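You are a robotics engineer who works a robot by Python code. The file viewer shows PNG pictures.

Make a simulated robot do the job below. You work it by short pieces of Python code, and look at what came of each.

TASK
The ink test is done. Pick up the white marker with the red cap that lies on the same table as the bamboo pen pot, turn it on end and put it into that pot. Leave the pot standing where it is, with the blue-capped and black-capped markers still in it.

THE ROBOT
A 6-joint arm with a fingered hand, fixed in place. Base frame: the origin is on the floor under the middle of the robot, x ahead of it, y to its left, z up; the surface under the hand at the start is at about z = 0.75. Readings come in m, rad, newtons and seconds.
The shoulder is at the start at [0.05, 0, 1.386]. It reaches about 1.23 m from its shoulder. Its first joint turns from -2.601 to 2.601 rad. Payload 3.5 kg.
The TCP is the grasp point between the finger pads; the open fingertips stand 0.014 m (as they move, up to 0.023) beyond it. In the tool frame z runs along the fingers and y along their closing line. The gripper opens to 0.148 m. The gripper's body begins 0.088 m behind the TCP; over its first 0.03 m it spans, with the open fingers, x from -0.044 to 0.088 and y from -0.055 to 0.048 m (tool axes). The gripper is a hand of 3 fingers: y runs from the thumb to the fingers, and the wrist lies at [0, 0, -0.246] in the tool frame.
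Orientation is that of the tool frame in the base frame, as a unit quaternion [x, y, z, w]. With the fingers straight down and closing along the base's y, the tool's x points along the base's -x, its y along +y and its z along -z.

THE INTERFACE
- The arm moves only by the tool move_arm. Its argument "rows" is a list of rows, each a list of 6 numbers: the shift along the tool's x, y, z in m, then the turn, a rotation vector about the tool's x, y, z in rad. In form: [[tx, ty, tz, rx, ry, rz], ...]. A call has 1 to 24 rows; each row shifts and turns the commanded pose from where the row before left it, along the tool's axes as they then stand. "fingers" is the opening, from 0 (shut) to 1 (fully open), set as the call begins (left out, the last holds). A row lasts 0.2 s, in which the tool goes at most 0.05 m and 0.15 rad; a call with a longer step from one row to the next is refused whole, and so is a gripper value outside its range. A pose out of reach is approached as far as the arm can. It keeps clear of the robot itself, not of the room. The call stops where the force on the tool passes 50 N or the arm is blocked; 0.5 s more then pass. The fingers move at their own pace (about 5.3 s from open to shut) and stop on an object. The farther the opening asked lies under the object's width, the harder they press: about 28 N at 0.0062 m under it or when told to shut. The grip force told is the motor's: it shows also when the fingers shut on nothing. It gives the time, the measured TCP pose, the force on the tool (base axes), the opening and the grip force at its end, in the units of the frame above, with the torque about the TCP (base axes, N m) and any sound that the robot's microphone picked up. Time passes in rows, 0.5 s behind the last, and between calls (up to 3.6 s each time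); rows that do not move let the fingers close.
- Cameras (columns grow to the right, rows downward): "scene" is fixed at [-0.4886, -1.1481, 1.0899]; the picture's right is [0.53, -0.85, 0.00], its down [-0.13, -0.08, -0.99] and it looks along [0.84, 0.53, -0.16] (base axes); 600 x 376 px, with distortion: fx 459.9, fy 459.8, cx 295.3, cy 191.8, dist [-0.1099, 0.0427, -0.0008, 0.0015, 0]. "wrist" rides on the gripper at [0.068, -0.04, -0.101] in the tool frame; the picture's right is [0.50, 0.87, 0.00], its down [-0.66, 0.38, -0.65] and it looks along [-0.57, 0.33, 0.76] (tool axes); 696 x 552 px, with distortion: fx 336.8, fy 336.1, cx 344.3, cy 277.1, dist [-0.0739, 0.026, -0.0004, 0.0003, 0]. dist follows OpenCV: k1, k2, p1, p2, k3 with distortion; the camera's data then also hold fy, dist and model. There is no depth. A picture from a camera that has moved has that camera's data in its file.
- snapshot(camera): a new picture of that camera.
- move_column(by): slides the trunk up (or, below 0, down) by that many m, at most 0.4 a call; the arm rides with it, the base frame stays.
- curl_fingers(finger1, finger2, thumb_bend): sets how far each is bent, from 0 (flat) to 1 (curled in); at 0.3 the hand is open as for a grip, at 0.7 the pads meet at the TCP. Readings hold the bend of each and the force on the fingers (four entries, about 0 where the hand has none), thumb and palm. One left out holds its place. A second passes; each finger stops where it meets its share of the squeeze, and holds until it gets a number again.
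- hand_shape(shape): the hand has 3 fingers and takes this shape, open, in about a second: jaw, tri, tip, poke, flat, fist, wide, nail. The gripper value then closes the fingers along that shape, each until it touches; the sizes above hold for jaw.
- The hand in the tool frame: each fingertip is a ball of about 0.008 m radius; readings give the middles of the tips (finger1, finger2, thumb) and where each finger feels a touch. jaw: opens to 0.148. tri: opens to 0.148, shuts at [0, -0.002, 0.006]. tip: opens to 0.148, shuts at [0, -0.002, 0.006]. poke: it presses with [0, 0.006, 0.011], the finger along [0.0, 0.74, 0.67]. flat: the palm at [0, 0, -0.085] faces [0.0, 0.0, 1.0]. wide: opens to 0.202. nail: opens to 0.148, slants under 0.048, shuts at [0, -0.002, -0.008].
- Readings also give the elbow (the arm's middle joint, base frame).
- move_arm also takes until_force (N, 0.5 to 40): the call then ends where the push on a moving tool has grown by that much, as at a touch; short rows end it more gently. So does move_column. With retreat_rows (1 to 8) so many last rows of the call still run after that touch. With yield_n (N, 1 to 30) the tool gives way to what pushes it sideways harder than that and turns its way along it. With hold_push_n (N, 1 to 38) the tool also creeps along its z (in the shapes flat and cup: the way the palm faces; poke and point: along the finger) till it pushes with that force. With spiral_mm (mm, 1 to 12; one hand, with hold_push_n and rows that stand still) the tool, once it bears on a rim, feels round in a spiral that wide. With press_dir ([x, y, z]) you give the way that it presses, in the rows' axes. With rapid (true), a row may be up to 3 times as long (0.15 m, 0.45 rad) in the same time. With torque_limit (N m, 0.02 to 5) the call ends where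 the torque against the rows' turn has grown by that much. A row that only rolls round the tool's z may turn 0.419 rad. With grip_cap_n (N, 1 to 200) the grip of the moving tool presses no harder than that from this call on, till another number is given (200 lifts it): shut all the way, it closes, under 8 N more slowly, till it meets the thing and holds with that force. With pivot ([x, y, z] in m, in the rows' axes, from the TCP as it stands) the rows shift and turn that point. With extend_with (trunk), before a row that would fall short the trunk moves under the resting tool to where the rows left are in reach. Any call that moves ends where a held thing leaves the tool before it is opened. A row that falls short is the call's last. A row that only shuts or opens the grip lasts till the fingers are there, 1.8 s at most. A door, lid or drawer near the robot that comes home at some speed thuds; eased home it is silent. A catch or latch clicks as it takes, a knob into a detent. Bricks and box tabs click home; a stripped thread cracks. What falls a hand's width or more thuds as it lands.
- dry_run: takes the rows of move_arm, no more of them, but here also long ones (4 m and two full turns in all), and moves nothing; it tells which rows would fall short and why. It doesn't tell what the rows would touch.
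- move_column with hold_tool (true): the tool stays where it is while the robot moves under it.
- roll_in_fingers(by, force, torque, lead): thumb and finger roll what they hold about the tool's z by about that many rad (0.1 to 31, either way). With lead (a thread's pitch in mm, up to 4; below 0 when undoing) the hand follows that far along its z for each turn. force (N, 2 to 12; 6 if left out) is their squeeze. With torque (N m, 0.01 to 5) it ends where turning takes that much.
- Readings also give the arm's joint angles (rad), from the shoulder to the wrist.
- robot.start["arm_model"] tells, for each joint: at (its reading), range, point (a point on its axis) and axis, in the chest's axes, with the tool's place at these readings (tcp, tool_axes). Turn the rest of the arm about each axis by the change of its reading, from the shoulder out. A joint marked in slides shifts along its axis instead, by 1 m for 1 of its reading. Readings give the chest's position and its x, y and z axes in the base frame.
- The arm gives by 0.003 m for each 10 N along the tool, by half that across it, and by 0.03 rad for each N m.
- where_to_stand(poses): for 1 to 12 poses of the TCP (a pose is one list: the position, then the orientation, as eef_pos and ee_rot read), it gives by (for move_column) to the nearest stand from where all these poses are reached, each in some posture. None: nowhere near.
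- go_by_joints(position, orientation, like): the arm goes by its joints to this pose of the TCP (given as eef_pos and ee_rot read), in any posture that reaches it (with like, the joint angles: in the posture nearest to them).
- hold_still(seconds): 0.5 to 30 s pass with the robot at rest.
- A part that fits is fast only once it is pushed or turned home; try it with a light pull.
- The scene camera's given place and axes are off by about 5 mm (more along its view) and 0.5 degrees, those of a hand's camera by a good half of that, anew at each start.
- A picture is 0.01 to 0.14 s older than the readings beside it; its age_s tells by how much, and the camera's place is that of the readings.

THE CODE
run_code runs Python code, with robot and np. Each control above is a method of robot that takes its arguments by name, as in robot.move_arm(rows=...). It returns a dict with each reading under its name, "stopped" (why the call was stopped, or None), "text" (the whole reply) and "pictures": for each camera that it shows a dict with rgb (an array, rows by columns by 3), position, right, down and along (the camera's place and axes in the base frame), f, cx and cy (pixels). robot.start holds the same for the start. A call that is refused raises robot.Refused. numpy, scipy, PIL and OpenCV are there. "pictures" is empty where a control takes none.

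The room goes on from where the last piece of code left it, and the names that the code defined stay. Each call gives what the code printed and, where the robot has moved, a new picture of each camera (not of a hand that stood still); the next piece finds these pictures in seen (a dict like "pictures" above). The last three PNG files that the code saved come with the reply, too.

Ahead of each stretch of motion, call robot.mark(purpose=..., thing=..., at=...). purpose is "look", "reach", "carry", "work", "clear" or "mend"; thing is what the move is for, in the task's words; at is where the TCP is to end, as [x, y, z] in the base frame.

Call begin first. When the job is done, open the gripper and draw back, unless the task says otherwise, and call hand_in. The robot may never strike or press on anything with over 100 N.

Request:
begin()

```text
The code runs in /workdir/runs/start0.
time_s: 0.0
eef_pos: [0.2923, -0.6332, 1.1402]
ee_rot: [0.0, 1.0, 0.0, 0.0]
force: [-0.3, -1.5, 0.7]
wrist_torque: [0.0, 0.02, 0.0]
gripper_width: 0.148
gripper_force: 0.1
shape: jaw
bend: [0.3, 0.3, 0.3]
finger forces: [0.1, 0.0, 0.0, 0.0, 0.0, 0.0]
fingertips: [[0.0712, 0.041, 0.0061], [-0.0715, 0.0409, 0.006], [-0.0005, -0.0821, 0.0063]]
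joint angles: [1.204, 0.0, 0.119, 0.119, 0.0, -1.571, -2.775]
elbow: [0.2549, -0.5403, 1.3848]
trunk travel left (down, up): [-0.901, 0.069]
chest position: [-0.0001, -0.0013, 1.3857]
chest axes: [[1.0, 0.0002, 0.0001], [-0.0002, 1.0, 0.0001], [-0.0001, -0.0001, 1.0]]
at 0 s; pictures: scene, wrist
```

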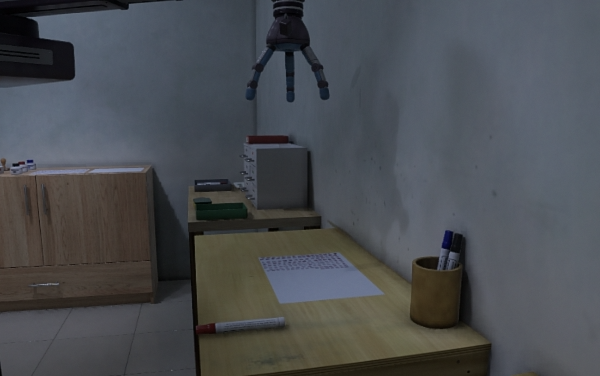

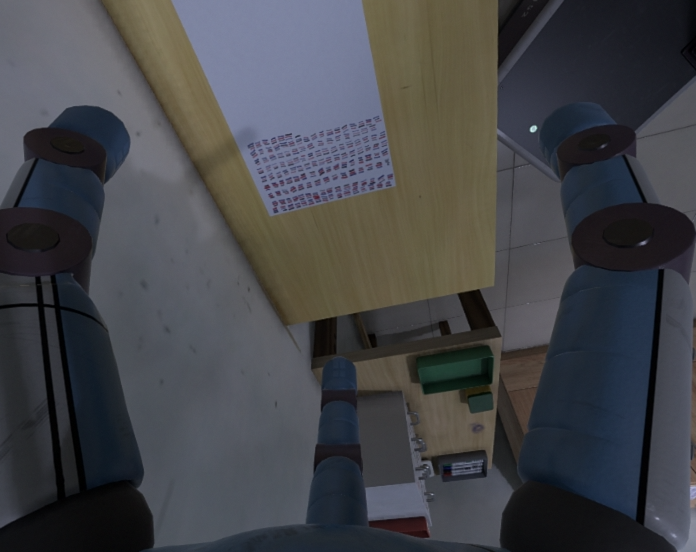

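```python
from PIL import Image
import cv2, json
s=robot.start
for k,v in s.items():
    if k not in('pictures','text'): print(k, v)
for c,p in s['pictures'].items():
    print(c,{k:v for k,v in p.items() if k!='rgb'})
im=s['pictures']['scene']['rgb']
def crop(im,x0,y0,x1,y1,sc,name,gain=1.5):
    c=np.clip(im[y0:y1,x0:x1].astype(float)*gain,0,255).astype(np.uint8)
    c=cv2.resize(c,None,fx=sc,fy=sc,interpolation=cv2.INTER_CUBIC)
    Image.fromarray(c).save(name)
crop(im,180,300,310,350,8,'a.png')
crop(im,390,215,500,345,8,'b.png')
crop(im,0,0,600,376,2,'c.png')
```

```text
stopped None
time_s 0.0
eef_pos [0.2923, -0.6332, 1.1402]
ee_rot [0.0, 1.0, 0.0, 0.0]
force [-0.3, -1.5, 0.7]
wrist_torque [0.0, 0.02, 0.0]
gripper_width 0.148
gripper_force 0.1
shape jaw
bend [0.3, 0.3, 0.3]
finger forces [0.1, 0.0, 0.0, 0.0, 0.0, 0.0]
fingertips [[0.0712, 0.041, 0.0061], [-0.0715, 0.0409, 0.006], [-0.0005, -0.0821, 0.0063]]
joint angles [1.204, 0.0, 0.119, 0.119, 0.0, -1.571, -2.775]
elbow [0.2549, -0.5403, 1.3848]
trunk travel left (down, up) [-0.901, 0.069]
chest position [-0.0001, -0.0013, 1.3857]
chest axes [[1.0, 0.0002, 0.0001], [-0.0002, 1.0, 0.0001], [-0.0001, -0.0001, 1.0]]
arm_model {'at': [1.20445, 0.0, 0.11903, 0.11903, -0.00017, -1.5708, -2.7756], 'range': [[-2.56563, 2.56563], [0.0, 0.0], [0.0, 0.27925], [0.0, 0.27925], [-2.86234, 2.86234], [-2.00713, 2.00713], [-3.00197, 3.00197]], 'point': [[0.0501, 0.0001, -0.1099], [0.0501, 0.0001, 0.0001], [0.2073, -0.4099, 0.0001], [0.2571, -0.5397, 0.0001], [0.2571, -0.5397, 0.0001], [0.2929, -0.633, 0.0001], [0.2929, -0.6331, -0.0649]], 'axis': [[-0.0001, -0.0001, -1.0], [0.0, 0.0, 0.0], [0.3581, -0.9337, 0.0], [0.3581, -0.9337, 0.0], [0.3581, -0.9337, 0.0], [-0.9337, -0.3581, 0.0002], [-0.0002, -0.0001, -1.0]], 'slides': [False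, False, True, True, False, False, False], 'tcp': [0.2929, -0.6331, -0.2456], 'tool_axes': [[-1.0, -0.0002, 0.0002], [-0.0002, 1.0, -0.0001], [-0.0002, -0.0001, -1.0]]}
scene {'position': array([-0.4886, -1.1481,  1.0899]), 'right': array([ 0.5319, -0.8468,  0.    ]), 'down': array([-0.1328, -0.0834, -0.9876]), 'along': array([ 0.8363,  0.5253, -0.1568]), 'f': 459.9, 'cx': 295.3, 'cy': 191.8, 'fy': 459.8, 'dist': array([-0.1099,  0.0427, -0.0008,  0.0015,  0.    ]), 'model': 'radial', 'age_s': 0.1}
wrist {'position': array([ 0.2243, -0.6733,  1.2413]), 'right': array([-0.5005,  0.8657, -0.0016]), 'down': array([0.6547, 0.3797, 0.6537]), 'along': array([ 0.5664,  0.3261, -0.7568]), 'f': 336.8, 'cx': 344.3, 'cy': 277.1, 'fy': 336.1, 'dist': array([-0.0739,  0.026 , -0.0004,  0.0003,  0.    ]), 'model': 'radial', 'age_s': 0.108}
at 0 s; pictures: a.png, b.png, c.png
```

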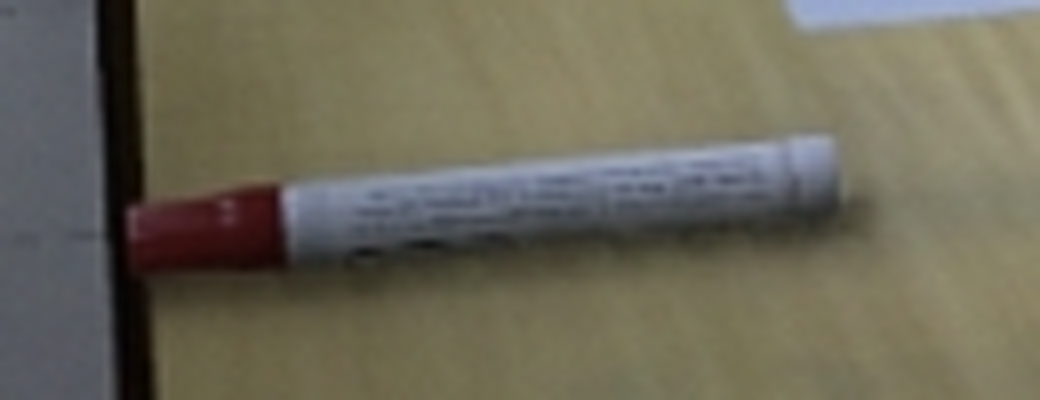

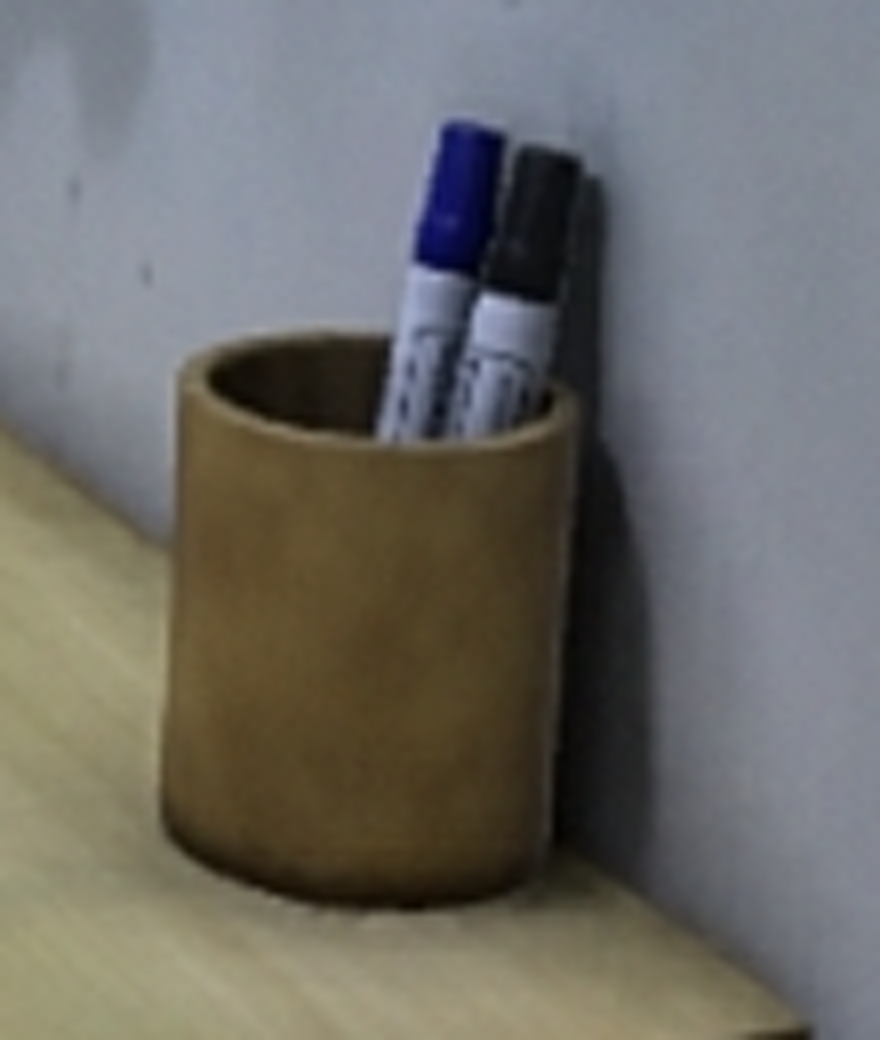

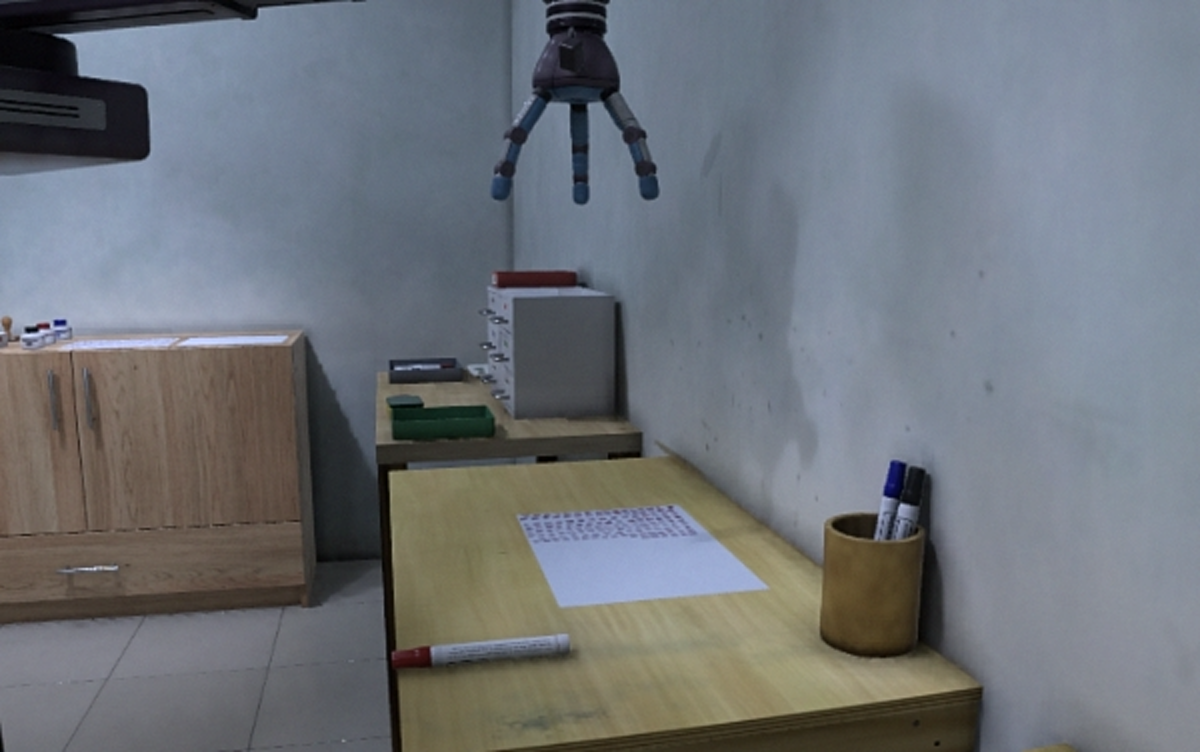

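```python
from scipy.spatial.transform import Rotation as Rot
np.set_printoptions(precision=4,suppress=True)
def K(p): return np.array([[p['f'],0,p['cx']],[0,p['fy'],p['cy']],[0,0,1.]])
def Rm(p): return np.array([p['right'],p['down'],p['along']],float)
def ray(p,u,v):
    n=cv2.undistortPointsIter(np.array([[[u,v]]],float),K(p),np.array(p['dist']),None,None,(3,50,1e-9))[0,0]
    d=Rm(p).T@np.array([n[0],n[1],1]); return np.array(p['position']),d/np.linalg.norm(d)
def onz(p,u,v,z):
    o,d=ray(p,u,v); return o+d*(z-o[2])/d[2]
def proj(p,X):
    X=np.atleast_2d(X); c=(X-np.array(p['position']))@Rm(p).T
    return cv2.projectPoints(c,np.zeros(3),np.zeros(3),K(p),np.array(p['dist']))[0][:,0]
def tri(rs):
    A=np.zeros((3,3));b=np.zeros(3)
    for o,d in rs:
        M=np.eye(3)-np.outer(d,d);A+=M;b+=M@o
    X=np.linalg.solve(A,b)
    return X,[float(np.linalg.norm(np.cross(X-o,d))) for o,d in rs]
S0=s['pictures']['scene'];W0=s['pictures']['wrist']
for nm,a,b in [('paper far L',(258.2,257.5),(395,186)),('paper far R',(339,252),(271,216)),('table far L',(194.5,235.5),(494,286)),('table far R',(337,228.3),(285,325))]:
    print(nm,tri([ray(S0,*a),ray(W0,*b)]), onz(S0,*a,.75),onz(W0,*b,.75))
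for nm,a,z in [('cap end',(195.6,329.5),.759),('cap joint',(215,327.7),.759),('tail',(284.5,321.2),.759),('table near R',(491,343),.75),('table L',(199.5,370),.75),('table front',(260,374),.75),('paper nl',(280,303),.75),('paper nr',(383.5,293.7),.75),('pot base front',(439,328),.75),('pot base L',(410,317),.75),('pot base R',(458.5,320),.75)]:
    print(nm,onz(S0,*a,z))
crop(W0['rgb'],200,60,540,360,3,'a.png')
```

```text
paper far L (array([ 0.3877, -0.4888,  0.752 ]), [0.0005136866600605425, 0.000513686660060558]) [ 0.3932 -0.4853  0.75  ] [ 0.3881 -0.4875  0.75  ]
paper far R (array([ 0.5355, -0.6365,  0.7522]), [0.0008069535260031387, 0.0008069535260030915]) [ 0.543  -0.6335  0.75  ] [ 0.5363 -0.6356  0.75  ]
table far L (array([ 0.4623, -0.1961,  0.752 ]), [0.0027815876715070616, 0.0027815876715071726]) [ 0.4662 -0.1958  0.75  ] [ 0.4623 -0.191   0.75  ]
table far R (array([ 0.7829, -0.5045,  0.7472]), [0.0008693056098423992, 0.0008693056098422939]) [ 0.7738 -0.51    0.75  ] [ 0.779  -0.5048  0.75  ]
cap end [ 0.0023 -0.6514  0.759 ]
cap joint [ 0.0245 -0.6729  0.759 ]
tail [ 0.106  -0.7533  0.759 ]
table near R [ 0.2197 -1.0607  0.75  ]
table L [-0.0731 -0.731   0.75  ]
table front [-0.0353 -0.8067  0.75  ]
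paper nl [ 0.1838 -0.6918  0.75  ]
paper nr [ 0.3298 -0.8396  0.75  ]
pot base front [ 0.2323 -0.9759  0.75  ]
pot base L [ 0.2502 -0.9202  0.75  ]
pot base R [ 0.2802 -0.9969  0.75  ]
at 0 s; pictures: a.png
```

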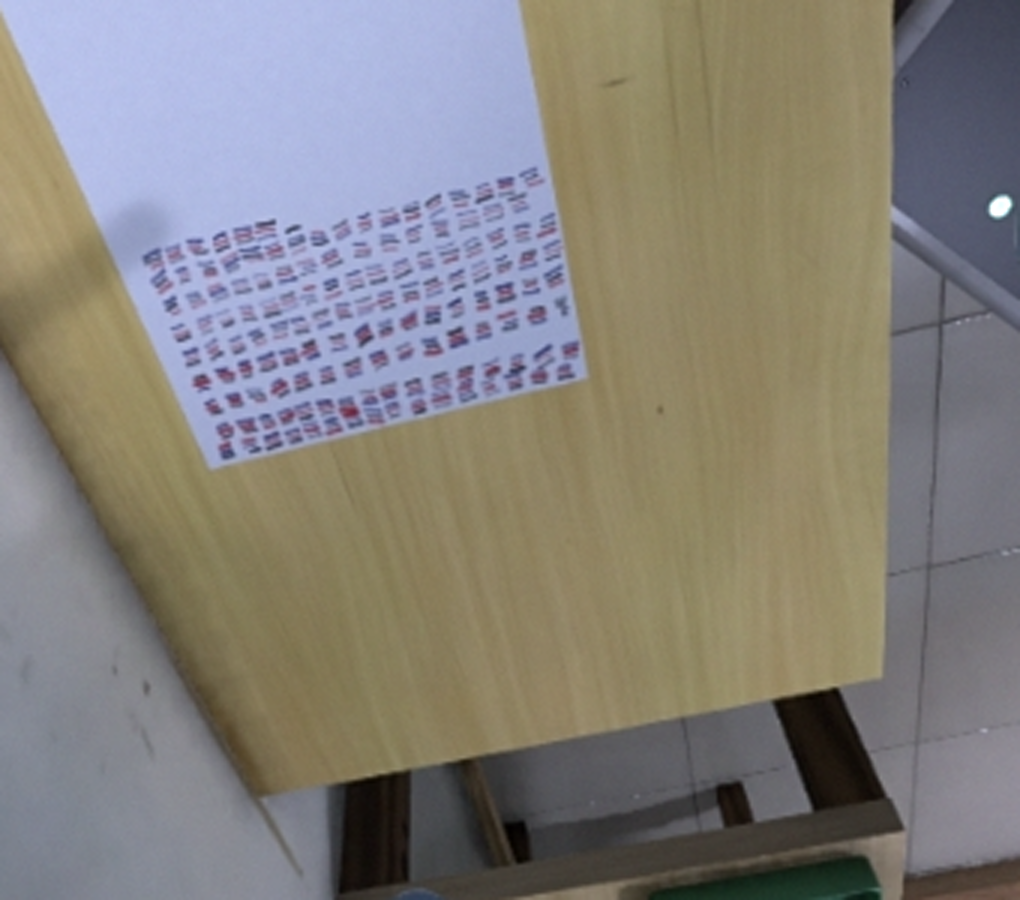

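```python
U=np.array([1,1,0])/2**.5; Wd=np.array([1,-1,0])/2**.5; Z=np.array([0,0,1.])
def uw(X): X=np.array(X); return np.array([X@U,X@Wd,X[2]])
def P(u,w,z): return u*U+w*Wd+z*Z
def frame(x,z):
    z=np.array(z,float);z/=np.linalg.norm(z);x=np.array(x,float);x=x-z*(x@z);x/=np.linalg.norm(x)
    return Rot.from_matrix(np.array([x,np.cross(z,x),z]).T)
def rows_from(p,R,poses):
    rows=[];p=np.array(p,float)
    for q,Q in poses:
        rows.append([float(a) for a in np.r_[R.inv().apply(q-p),(R.inv()*Q).as_rotvec()]]);p=np.array(q,float);R=Q
    return rows
from scipy.optimize import least_squares
def cp(x,y): return (390+(x+.5)/8-.5,215+(y+.5)/8-.5)
rim=[cp(178,385),cp(215,348),cp(280,331),cp(360,327),cp(560,382),cp(579,410),cp(520,447),cp(420,455),cp(320,447),cp(230,423)]
base=[cp(162,822),cp(200,865),cp(290,898),cp(400,910),cp(490,898),cp(545,865)]
def res(x):
    r=[]
    for a in rim: r.append(np.linalg.norm(onz(S0,*a,x[3])[:2]-x[:2])-x[2])
    for a in base: r.append(np.linalg.norm(onz(S0,*a,.751)[:2]-x[:2])-x[2])
    return r
f=least_squares(res,[.268,-.958,.04,.85]);print(f.x,f.fun,uw([f.x[0],f.x[1],f.x[3]]))
p0=np.array(s['eef_pos']);R0=Rot.from_quat(s['ee_rot'])
Rg=frame(-Wd,-Z);pg=P(-.4585,.505,.772)
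d=robot.dry_run(rows=rows_from(p0,R0,[(pg+.2*Z,Rg),(pg,Rg)]));print(d['text'])
Rp=frame(Z,Wd);pp=P(-.48,.85,.9)
print(robot.where_to_stand(poses=[list(pg)+list(Rg.as_quat())])['text'])
print(robot.where_to_stand(poses=[list(pp)+list(Rp.as_quat())])['text'])
```

```text
[ 0.2665 -0.9564  0.0425  0.8496] [-0.0006 -0.0022  0.0007  0.0034 -0.0014 -0.0011  0.0002  0.0007  0.0014
  0.0006 -0.0018  0.0002  0.0004  0.0002 -0.0003 -0.0003] [-0.4878  0.8648  0.8496]
would fall short: row 1, 2 (row 1: the arm can't take that pose from this posture; short by 0.311 m and 0.785 rad; no clear posture reaches the last pose from here; with extend_with the robot looks for a place from which the rows are in reach)
fingertips at the last pose, as now bent (base frame): [[0.012, -0.602, 0.766], [0.113, -0.703, 0.766], [-0.025, -0.739, 0.766]]
by: None
by: None
at 0 s; pictures: scene, wrist
```

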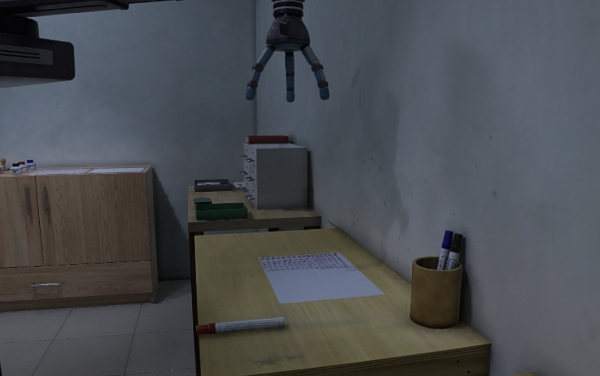

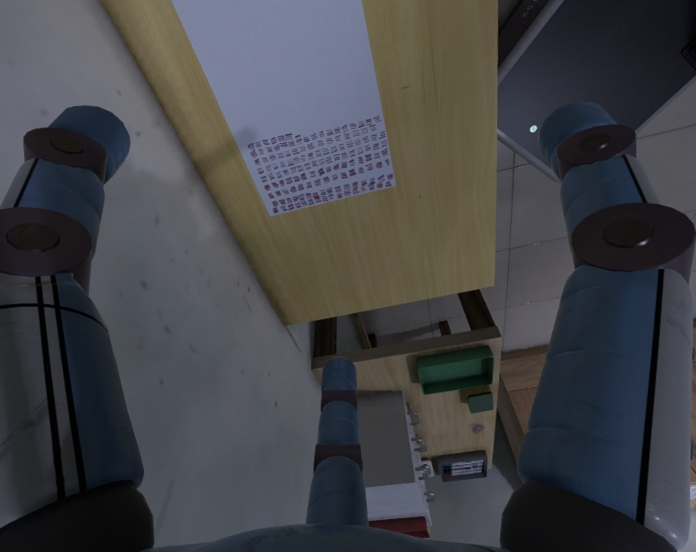

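```python
def dr(poses,p=None,R=None):
    t=robot.dry_run(rows=rows_from(p0 if p is None else p,R0 if R is None else R,poses))['text'];return t.split('\n')[0]
for dz in [0,-.01,-.03,-.05,-.1,-.2,-.36]:
    print(dz,dr([(p0+dz*Z,R0)]))
    print('   ',dr([(np.r_[pg[:2],p0[2]+dz],Rg)]))
for z in [.772,.78,.79,.8,.84,.9,.94]:
    print(z,robot.where_to_stand(poses=[[pg[0],pg[1],z]+list(Rg.as_quat())])['text'])
print(dr([(np.r_[pg[:2],p0[2]],Rg),(np.r_[pp[:2],1.3857],Rp)]))
```

```text
0 every row is in reach
    every row is in reach
-0.01 would fall short: row 1 (row 1: the arm can't take that pose from this posture; short by 0.01 m and 0.0 rad; no clear posture reaches the last pose from here; with extend_with the robot looks for a place from which the rows are in reach)
    would fall short: row 1 (row 1: the arm can't take that pose from this posture; short by 0.177 m and 0.524 rad; no clear posture reaches the last pose from here; with extend_with the robot looks for a place from which the rows are in reach)
-0.03 would fall short: row 1 (row 1: the arm can't take that pose from this posture; short by 0.029 m and 0.0 rad; no clear posture reaches the last pose from here; with extend_with the robot looks for a place from which the rows are in reach)
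    would fall short: row 1 (row 1: the arm can't take that pose from this posture; short by 0.244 m and 0.733 rad; no clear posture reaches the last pose from here; with extend_with the robot looks for a place from which the rows are in reach)
-0.05 would fall short: row 1 (row 1: the arm can't take that pose from this posture; short by 0.049 m and 0.0 rad; the last pose is in reach with the trunk moved by -0.05 m; with extend_with the robot looks for a place from which the rows are in reach)
    would fall short: row 1 (row 1: the arm can't take that pose from this posture; short by 0.258 m and 0.768 rad; the last pose is in reach with the trunk moved by -0.05 m; with extend_with the robot looks for a place from which the rows are in reach)
-0.1 would fall short: row 1 (row 1: the arm can't take that pose from this posture; short by 0.099 m and 0.0 rad; the last pose is in reach with the trunk moved by -0.1 m; with extend_with the robot looks for a place from which the rows are in reach)
    would fall short: row 1 (row 1: the arm can't take that pose from this posture; short by 0.278 m and 0.785 rad; the last pose is in reach with the trunk moved by -0.1 m; with extend_with the robot looks for a place from which the rows are in reach)
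-0.2 would fall short: row 1 (row 1: the arm can't take that pose from this posture; short by 0.199 m and 0.0 rad; the last pose is in reach with the trunk moved by -0.2 m; with extend_with the robot looks for a place from which the rows are in reach)
    would fall short: row 1 (row 1: the arm can't take that pose from this posture; short by 0.33 m and 0.785 rad; the last pose is in reach with the trunk moved by -0.2 m; with extend_with the robot looks for a place from which the rows are in reach)
-0.36 would fall short: row 1 (row 1: the arm can't take that pose from this posture; short by 0.359 m and 0.0 rad; no clear posture reaches the last pose from here; with extend_with the robot looks for a place from which the rows are in reach)
    would fall short: row 1 (row 1: the arm can't take that pose from this posture; short by 0.445 m and 0.785 rad; no clear posture reaches the last pose from here; with extend_with the robot looks for a place from which the rows are in reach)
0.772 by: None
0.78 by: None
0.79 by: None
0.8 by: None
0.84 by: -0.3
0.9 by: None
0.94 by: -0.2
would fall short: row 2 (row 2: the arm can't take that pose from this posture; short by 0.419 m and 3.089 rad; another posture of the arm reaches the last pose; with extend_with the robot looks for a place from which the rows are in reach)
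at 0 s; pictures: scene, wrist
```

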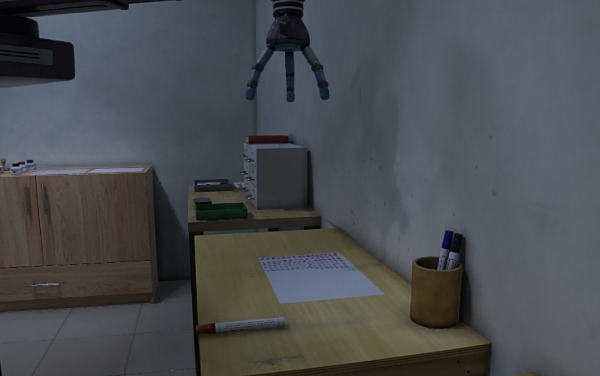

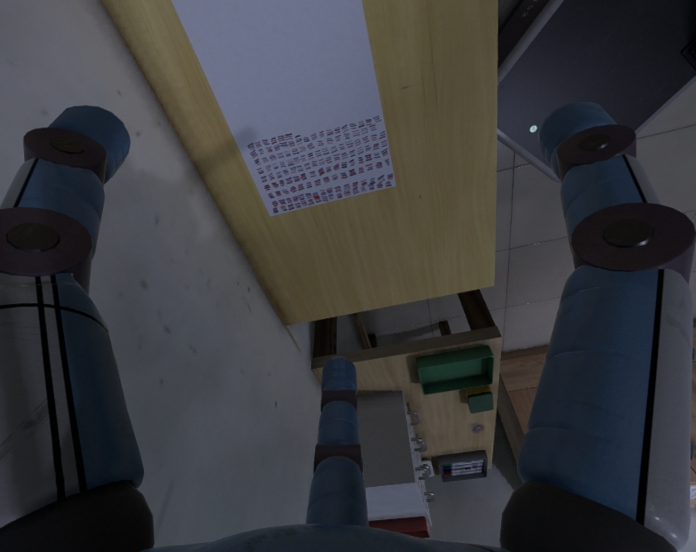

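```python
AM=s['arm_model']
def FK(q,chest):
    p=np.array(AM['tcp'],float);R=Rot.from_matrix(np.array(AM['tool_axes']).T)
    for i in range(6,-1,-1):
        d=q[i]-AM['at'][i];a=np.array(AM['axis'][i],float)
        if np.linalg.norm(a)<.5: continue
        a/=np.linalg.norm(a)
        if AM['slides'][i]: p=p+a*d
        else:
            T=Rot.from_rotvec(a*d);c=np.array(AM['point'][i]);p=c+T.apply(p-c);R=T*R
    return p+np.array(chest),R
def ease(n): 
    t=np.arange(1,n+1)/n; return t*t*(3-2*t)
def line(p,R,q,Q,n):
    rv=(R.inv()*Q).as_rotvec()
    return [(p+(q-p)*t,R*Rot.from_rotvec(rv*t)) for t in ease(n)]
def pose(r): return np.array(r['eef_pos']),Rot.from_quat(r['ee_rot'])
pg=P(-.4585+.0057,.505,.772)
robot.mark(purpose='reach',thing='white marker with the red cap',at=[float(a) for a in pg])
r=robot.move_arm(rows=rows_from(p0,R0,line(p0,R0,np.r_[pg[:2],p0[2]],Rg,10)))
print(r['text']);W1=r['pictures']['wrist']
if r['stopped'] is None:
    r=robot.move_column(by=-.27);print(r['text'])
Image.fromarray(W1['rgb']).save('a.png')
```

```text
time_s: 2.5
eef_pos: [0.0357, -0.6753, 1.14]
ee_rot: [0.382, 0.924, 0.0, 0.001]
force: [-0.1, -0.2, 0.9]
wrist_torque: [-0.02, 0.02, -0.01]
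gripper_width: 0.148
gripper_force: 0.1
shape: jaw
bend: [0.3, 0.3, 0.3]
finger forces: [0.0, 0.0, 0.0, 0.0, 0.0, 0.0]
fingertips: [[0.0712, 0.041, 0.0061], [-0.0715, 0.0409, 0.006], [-0.0005, -0.0821, 0.0063]]
joint angles: [1.592, 0.0, 0.119, 0.119, 0.002, -1.569, -2.377]
elbow: [0.0352, -0.5799, 1.3864]
joints allow a turn about the tool's z of: [5.236, -0.524]
trunk travel left (down, up): [-0.901, 0.069]
chest position: [-0.0001, -0.0013, 1.3857]
chest axes: [[1.0, 0.0, 0.0001], [0.0, 1.0, 0.0], [-0.0001, 0.0, 1.0]]
Traceback (most recent call last):
  File "code5", line 22, in <module>
    print(r['text']);W1=r['pictures']['wrist']
                        ~~~~~~~~~~~~~^^^^^^^^^
KeyError: 'wrist'
at 2 s; pictures: scene, wrist
```

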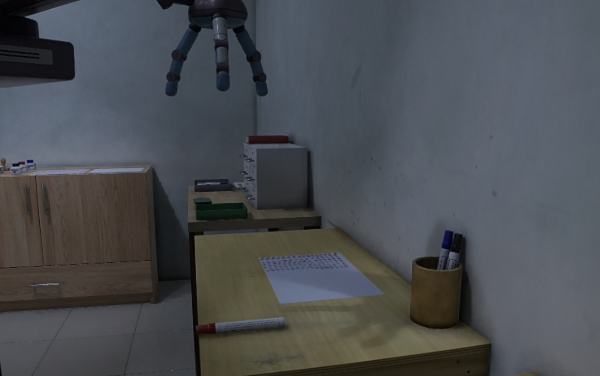

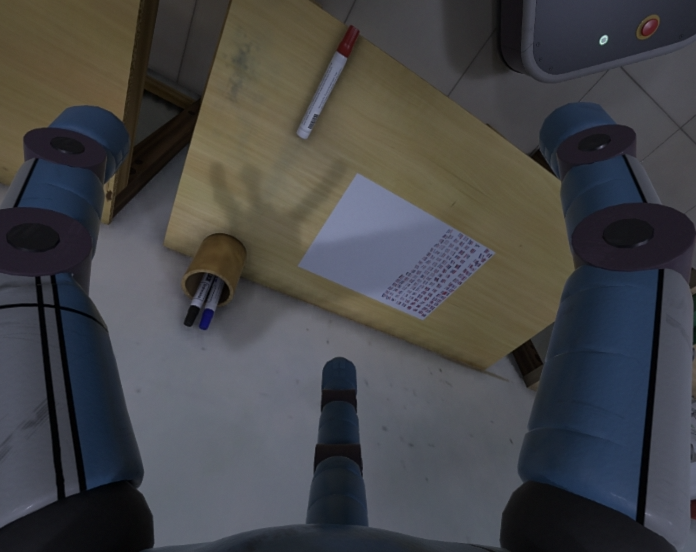

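```python
W1=seen['wrist'];S1=seen['scene']
crop(W1['rgb'],165,222,265,342,9,'a.png',1.8)
crop(W1['rgb'],280,15,380,150,8,'b.png')
print({k:v for k,v in W1.items() if k!='rgb'})
```

```text
{'position': array([-0.0413, -0.6569,  1.2417]), 'right': array([ 0.2583,  0.9661, -0.001 ]), 'down': array([ 0.7293, -0.1942,  0.656 ]), 'along': array([ 0.6335, -0.1701, -0.7548]), 'f': 336.8, 'cx': 344.3, 'cy': 277.1, 'fy': 336.1, 'dist': array([-0.0739,  0.026 , -0.0004,  0.0003,  0.    ]), 'model': 'radial', 'age_s': 0.125}
at 2 s; pictures: a.png, b.png
```

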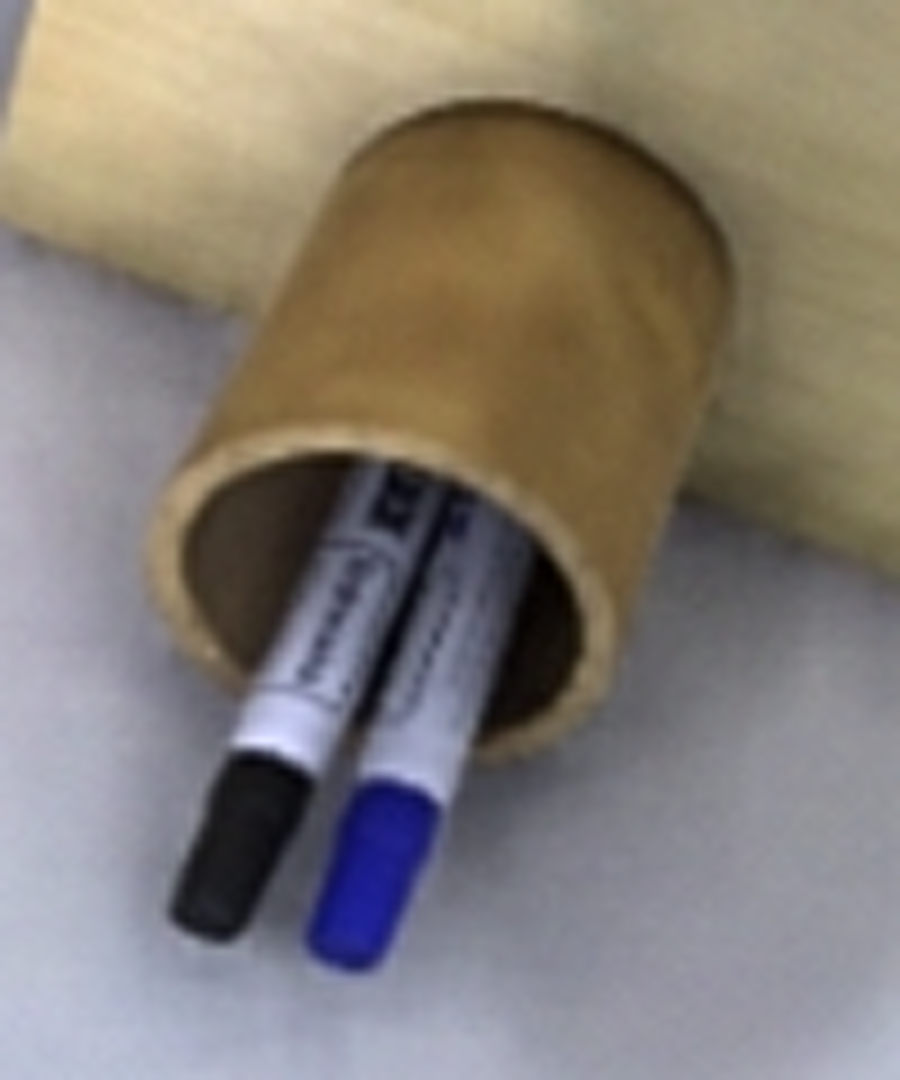

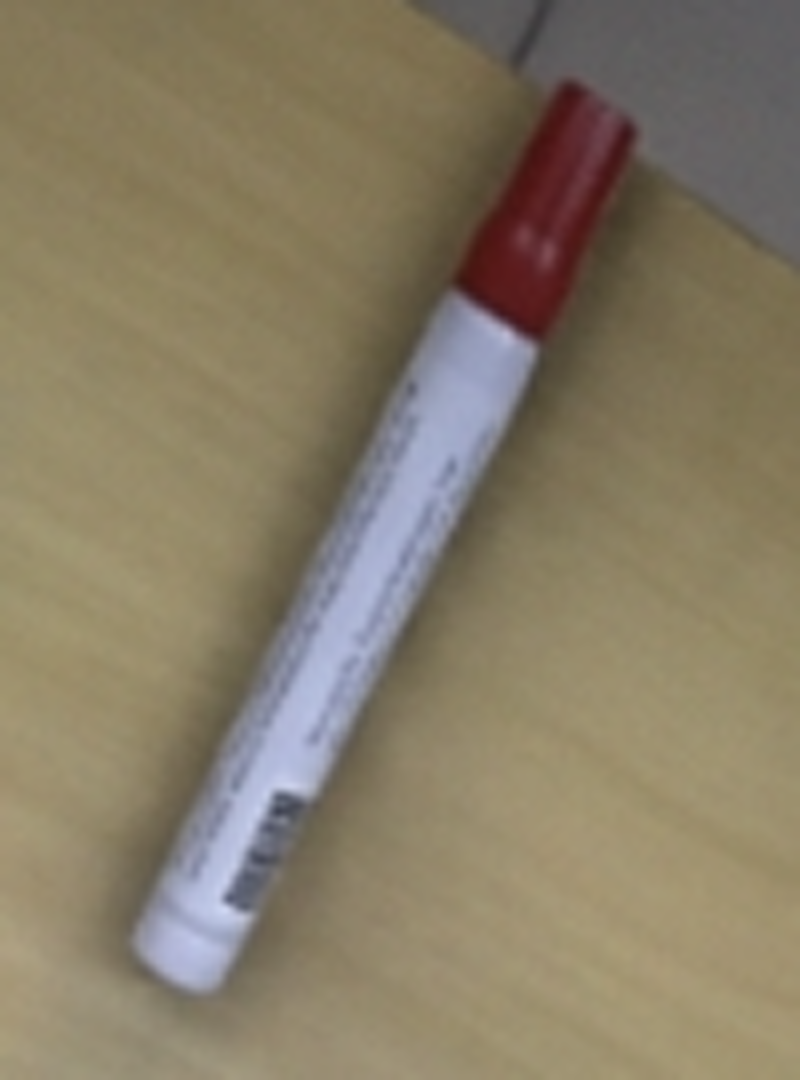

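```python
def mk(x0,y0,sc): return lambda x,y:(x0+(x+.5)/sc-.5,y0+(y+.5)/sc-.5)
ca=mk(165,222,9);cb=mk(280,15,8);cs=mk(180,300,8)
for nm,a,b in [('blue top',cp(474,128),ca(346,942)),('blue joint',cp(446,266),ca(393,808)),('black top',cp(550,153),ca(208,912)),('black joint',cp(519,293),ca(270,778)),
  ('cap end',cs(131,240),cb(603,102)),('cap joint',cs(285,225),cb(499,314)),('tail',cs(835,172),cb(177,972)),('table corner',(491,343),(164.3,245)),('paper nl',(280,303),(357.5,173.5)),('paper nr',(383.5,293.7),(298.5,265.5))]:
    X,e=tri([ray(S0,*a),ray(W1,*b)]);print(nm,uw(X),round(e[0],4),uw(onz(W1,*b,.759)))
rimo=[ca(145,555),ca(185,470),ca(250,432),ca(340,420),ca(440,443),ca(540,502),ca(605,585),ca(618,650),ca(590,720),ca(510,762),ca(215,682),ca(165,625)]
rimi=[ca(183,555),ca(215,492),ca(270,460),ca(340,452),ca(440,474),ca(530,530),ca(575,595),ca(582,650),ca(550,708),ca(490,735),ca(235,660),ca(200,615)]
bs=[ca(350,160),ca(420,113),ca(500,98),ca(600,120),ca(680,178),ca(730,255)]
def res(x):
    return [np.linalg.norm(onz(W1,*a,x[3])[:2]-x[:2])-x[2] for a in rimo]+[np.linalg.norm(onz(W1,*a,x[3])[:2]-x[:2])-x[4] for a in rimi]+[np.linalg.norm(onz(W1,*a,.751)[:2]-x[:2])-x[2] for a in bs]
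f=least_squares(res,[.268,-.958,.04,.85,.035]);print(f.x,np.abs(f.fun).max(),uw([f.x[0],f.x[1],f.x[3]]))
print('dia',np.linalg.norm(onz(W1,*cb(304,590),.759)-onz(W1,*cb(394,640),.759)))
```

```text
blue top [-0.4859  0.8856  0.9048] 0.0 [-0.4825  1.0804  0.759 ]
blue joint [-0.487   0.881   0.8761] 0.0012 [-0.485   1.0261  0.759 ]
black top [-0.5086  0.8897  0.9048] 0.0002 [-0.5151  1.087   0.759 ]
black joint [-0.5082  0.8853  0.8757] 0.001 [-0.5131  1.0309  0.759 ]
cap end [-0.469   0.4585  0.7633] 0.0043 [-0.4689  0.4543  0.759 ]
cap joint [-0.4687  0.4891  0.7634] 0.0039 [-0.4686  0.4857  0.759 ]
tail [-0.468   0.6022  0.7634] 0.0026 [-0.4677  0.601   0.759 ]
table corner [-0.6021  0.8993  0.7542] 0.0004 [-0.6009  0.8942  0.759 ]
paper nl [-0.369   0.6146  0.7533] 0.0028 [-0.3706  0.6095  0.759 ]
paper nr [-0.3702  0.8218  0.7537] 0.0008 [-0.3716  0.8165  0.759 ]
[ 0.2545 -0.9645  0.042   0.8501  0.0353] 0.0008677497871235618 [-0.5021  0.8619  0.8501]
dia 0.016244368020846542
at 2 s; pictures: none, as the robot has not moved
```

```python
pg=P(-.4686+.0057,.503,.772)
robot.mark(purpose='reach',thing='white marker with the red cap',at=[float(a) for a in pg])
r=robot.move_column(by=-.325);print(r['text'])
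```

```text
time_s: 6.6
eef_pos: [0.0351, -0.6772, 0.8145]
ee_rot: [0.382, 0.924, 0.0, 0.001]
force: [-0.9, -0.5, 0.0]
wrist_torque: [0.0, 0.0, -0.03]
gripper_width: 0.148
gripper_force: 0.0
shape: jaw
bend: [0.3, 0.3, 0.3]
finger forces: [0.1, 0.0, 0.0, 0.1, 0.1, 0.0]
fingertips: [[0.0712, 0.041, 0.0061], [-0.0715, 0.0409, 0.006], [-0.0005, -0.0821, 0.0063]]
joint angles: [1.593, 0.0, 0.119, 0.119, 0.002, -1.571, -2.379]
elbow: [0.0339, -0.577, 1.0587]
trunk travel left (down, up): [-0.576, 0.394]
chest position: [-0.0001, 0.0004, 1.0608]
chest axes: [[1.0, 0.0, 0.0001], [0.0, 1.0, 0.0001], [-0.0001, -0.0001, 1.0]]
at 7 s; pictures: scene, wrist
```

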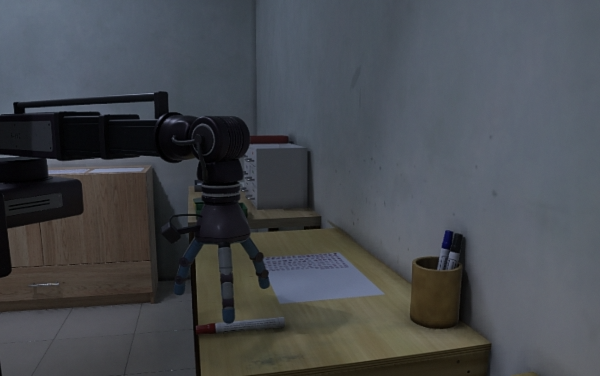

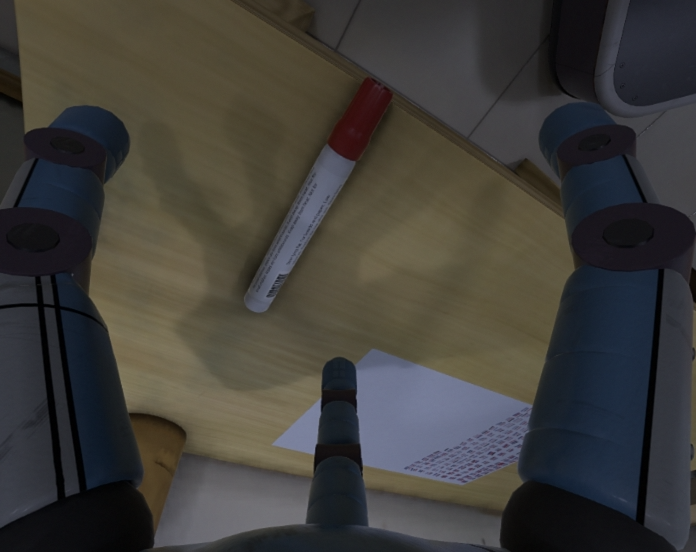

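```python
W2=seen['wrist'];S2=seen['scene']
crop(W2['rgb'],225,65,410,325,5,'a.png',2.2)
p,R=pose(r);print(uw(p))
print(proj(W2,p+R.apply(np.array(r['fingertips']))),proj(S2,p+R.apply(np.array(r['fingertips']))))
crop(S2['rgb'],150,190,310,345,6,'b.png',2)
```

```text
[-0.454   0.5037  0.8145]
[[567.8243 152.4118]
 [345.976  372.6847]
 [128.655  153.8542]] [[175.6568 291.4358]
 [260.5556 285.1089]
 [224.5938 318.86  ]]
at 7 s; pictures: a.png, b.png
```

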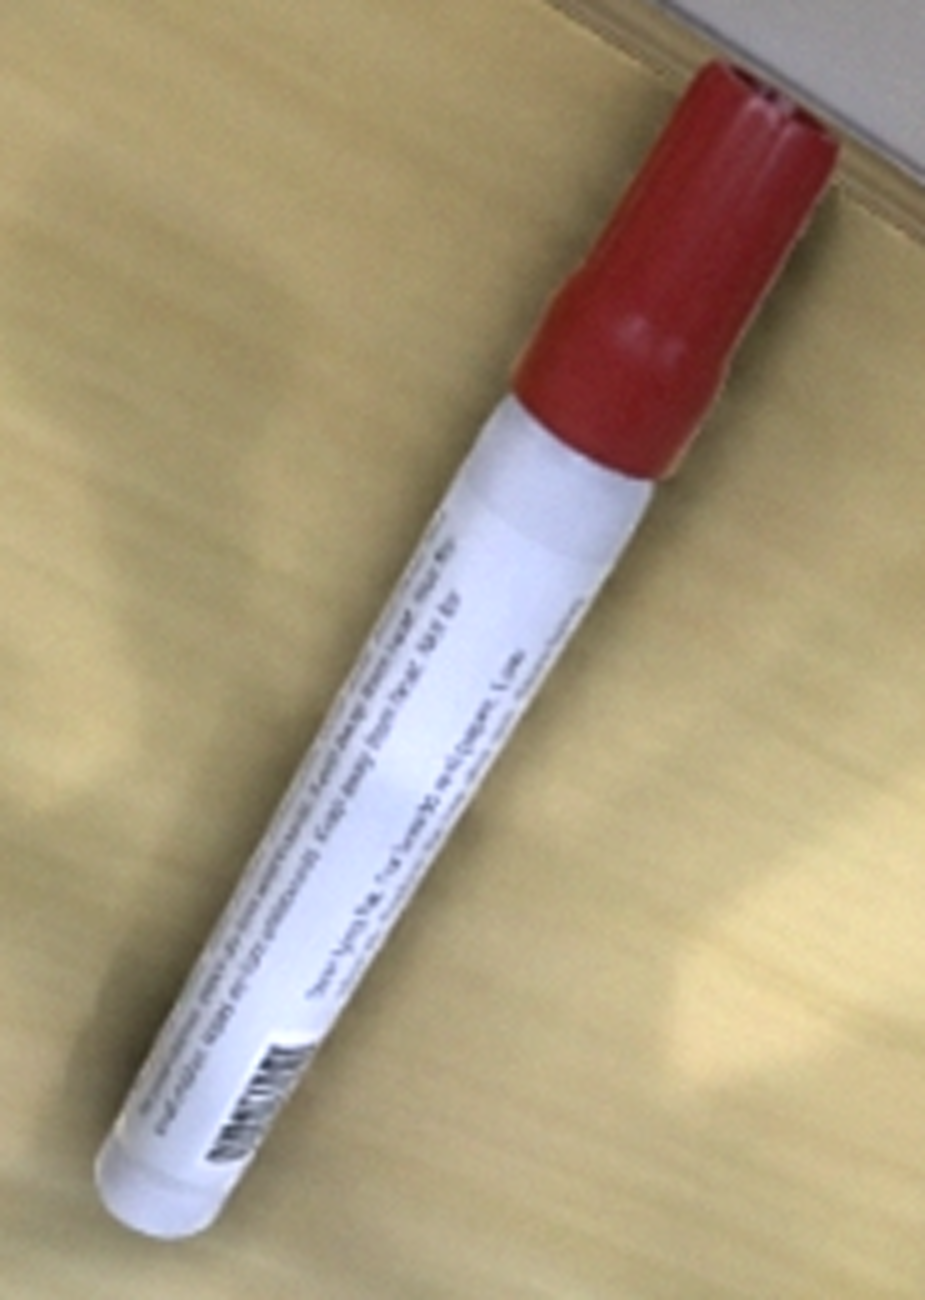

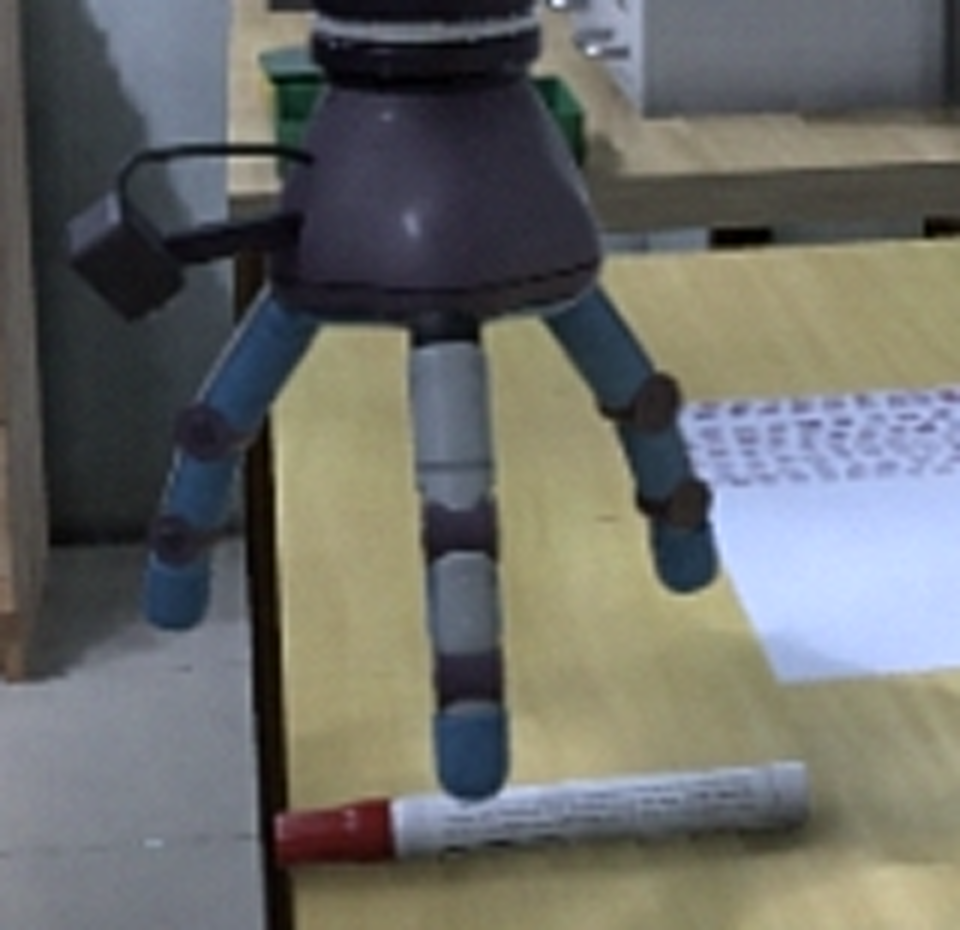

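```python
cc=mk(225,65,5)
for z in (.7585,.761):
  for nm,a,b in [('capend',cc(705,62),cc(840,145)),('joint',cc(510,388),cc(668,474)),('mid',cc(350,685),cc(490,760)),('tail',cc(96,1165),cc(208,1220))]:
    A=uw(onz(W2,*a,z));B=uw(onz(W2,*b,z));print(nm,(A+B)/2,A-B)
def sub(p,uv,w=3):
    g=cv2.cvtColor(p['rgb'],cv2.COLOR_RGB2LAB)[:,:,2].astype(np.float32)
    g=p['rgb'][:,:,2].astype(np.float32)
    c=cv2.cornerSubPix(g,np.array([[uv]],np.float32),(w,w),(-1,-1),(3,40,.01));return tuple(float(a) for a in c[0,0])
obs={'pfl':[(S0,(258.2,257.5)),(W0,(395,186)),(W1,(494,253.5))],'pfr':[(S0,(339,252)),(W0,(271,216)),(W1,(423,319.5)),(W2,(462,485))],
 'pnl':[(S0,(280,303)),(W1,(357.5,173.5)),(W2,(373.5,348))],'pnr':[(S0,(383.5,293.7)),(W1,(298.5,265.5)),(W2,(273,443.5))]}
for k in obs:
    obs[k]=[(c,sub(c,a,4)) for c,a in obs[k]];print(k,[np.round(a,1) for c,a in obs[k]])
obs['capend']=[(S0,cs(131,240)),(W1,cb(603,102)),(W2,cc(775,100))]
obs['tail']=[(S0,cs(835,172)),(W1,cb(177,972)),(W2,cc(152,1195))]
obs['tc']=[(S0,(491,343)),(W1,(164.3,245))]
obs['blue']=[(S0,cp(474,128)),(W1,ca(346,942))];obs['black']=[(S0,cp(550,153)),(W1,ca(208,912))]
cd=mk(150,190,6)
tips=p+R.apply(np.array(r['fingertips']))
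known=[(S0,cd(176,600),tips[0]),(S0,cd(686,562),tips[1]),(S0,cd(472,764),tips[2])]
t0=p0+R0.apply(np.array(s['fingertips']))
known+=[(S0,(249.8,95.5),t0[0]),(S0,(290.2,98),t0[1]),(S0,(324.3,95.3),t0[2])]
def fix(c,x):
    d=x[:6] if c['f']>400 else x[6:12]
    M=Rm(c);o=dict(c);o['position']=np.array(c['position'])+M.T@d[:3]
    N=(M.T@Rot.from_rotvec(d[3:]).as_matrix()).T
    o['right'],o['down'],o['along']=N;return o
keys=list(obs)
def res(x):
    o=[]
    for i,k in enumerate(keys):
        for c,a in obs[k]: o+=list((proj(fix(c,x),x[12+3*i:15+3*i])[0]-a)/.7)
    for c,a,X in known: o+=list((proj(fix(c,x),X)[0]-a)/.7)
    o+=list(x[:12]/np.array([.005,.005,.008,.009,.009,.009,.003,.003,.004,.005,.005,.005]))
    return o
x0=np.r_[np.zeros(12),np.concatenate([tri([ray(c,*a) for c,a in obs[k]])[0] for k in keys])]
f=least_squares(res,x0,x_scale=.01);CAL=f.x[:12];print(CAL,np.round(f.fun,1))
for i,k in enumerate(keys): print(k,uw(f.x[12+3*i:15+3*i]))
print(proj(fix(W2,CAL),tips))
```

```text
capend [-0.4677  0.4536  0.7585] [-0.0132  0.0004  0.    ]
joint [-0.467   0.4853  0.7585] [-0.0168  0.0003  0.    ]
mid [-0.4669  0.5209  0.7585] [-0.0166 -0.0007  0.    ]
tail [-0.4668  0.6016  0.7585] [-0.0165 -0.0023  0.    ]
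capend [-0.4681  0.4533  0.761 ] [-0.013   0.0004  0.    ]
joint [-0.4674  0.4845  0.761 ] [-0.0165  0.0003  0.    ]
mid [-0.4674  0.5195  0.761 ] [-0.0164 -0.0007  0.    ]
tail [-0.4673  0.599   0.761 ] [-0.0162 -0.0023  0.    ]
pfl [array([258.1, 257.5]), array([394.7, 186. ]), array([495.4, 252.8])]
pfr [array([339., 252.]), array([270.6, 216. ]), array([424.1, 318.8]), array([462., 485.])]
pnl [array([279.3, 303.1]), array([356.9, 172.6]), array([372.3, 348. ])]
pnr [array([384.2, 293.6]), array([297.2, 265.7]), array([271.1, 444.4])]
[-0.0038  0.0006 -0.0047 -0.0013 -0.0016 -0.0024  0.0023  0.0024  0.0061
  0.0023  0.0026  0.0036] [ 0.7 -0.2  0.5  0.4 -0.5 -0.5 -0.5 -0.1  0.3  0.2 -1.   0.6  0.2 -0.3
  0.4 -0.1  0.5 -0.3 -0.2  0.   0.5  0.1  1.  -0.5 -0.4  0.3 -0.7  0.1
 -0.1  0.2 -0.1  0.1  0.4  0.1 -0.1 -0.5  0.2  0.2 -0.1  0.1 -0.1  0.2
  0.  -0.1  0.  -0.1  0.1 -0.1  0.1 -0.1  0.4 -0.  -0.6  0.4 -0.1 -0.2
  0.3 -0.2 -0.1  0.  -0.6  0.2 -0.8  0.1 -0.6 -0.1 -0.2 -0.3  0.8  0.8
  1.5  0.5  0.5  0.7]
pfl [-0.0644  0.6164  0.7474]
pfr [-0.0661  0.8252  0.7486]
pnl [-0.3644  0.6123  0.7496]
pnr [-0.3657  0.8226  0.7498]
capend [-0.4628  0.4564  0.7574]
tail [-0.4623  0.6015  0.7586]
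tc [-0.5964  0.9013  0.7487]
blue [-0.4806  0.8852  0.9021]
black [-0.5032  0.8895  0.902 ]
[[571.6612 137.4829]
 [341.2888 372.2977]
 [107.7995 140.6472]]
at 7 s; pictures: none, as the robot has not moved
```

```python
pg=P(-.4568,.5005,.772)
robot.mark(purpose='reach',thing='white marker with the red cap',at=[float(a) for a in pg])
p,R=pose(r)
r=robot.move_arm(rows=rows_from(p,R,line(p,R,np.r_[pg[:2],p[2]],R,4)),fingers=.29)
print(uw(r['eef_pos']),r['gripper_width'],r['fingertips'])
r=robot.move_column(by=.777-r['eef_pos'][2],until_force=4);print(r['text'],uw(r['eef_pos']))
```

```text
[-0.4558  0.5009  0.8163] 0.0431 [[0.0248, 0.0149, 0.0065], [-0.0247, 0.0142, 0.0057], [0.0008, -0.0286, 0.0057]]
time_s: 12.8
eef_pos: [0.0313, -0.6752, 0.7762]
ee_rot: [0.382, 0.924, 0.0, 0.001]
force: [-0.1, 0.8, -1.0]
wrist_torque: [0.01, 0.01, -0.01]
gripper_width: 0.0431
gripper_force: 0.1
shape: jaw
bend: [0.59, 0.59, 0.59]
finger forces: [0.0, 0.0, 0.1, 0.0, 0.0, 0.1]
fingertips: [[0.0248, 0.0149, 0.0065], [-0.0247, 0.0142, 0.0057], [0.0008, -0.0286, 0.0057]]
joint angles: [1.599, 0.0, 0.117, 0.117, 0.002, -1.571, -2.384]
elbow: [0.0334, -0.5734, 1.0219]
trunk travel left (down, up): [-0.537, 0.433]
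chest position: [-0.0006, -0.0007, 1.0219]
chest axes: [[1.0, 0.0, 0.0001], [0.0, 1.0, 0.0001], [-0.0001, -0.0001, 1.0]] [-0.4553  0.4996  0.7762]
at 13 s; pictures: scene, wrist
```

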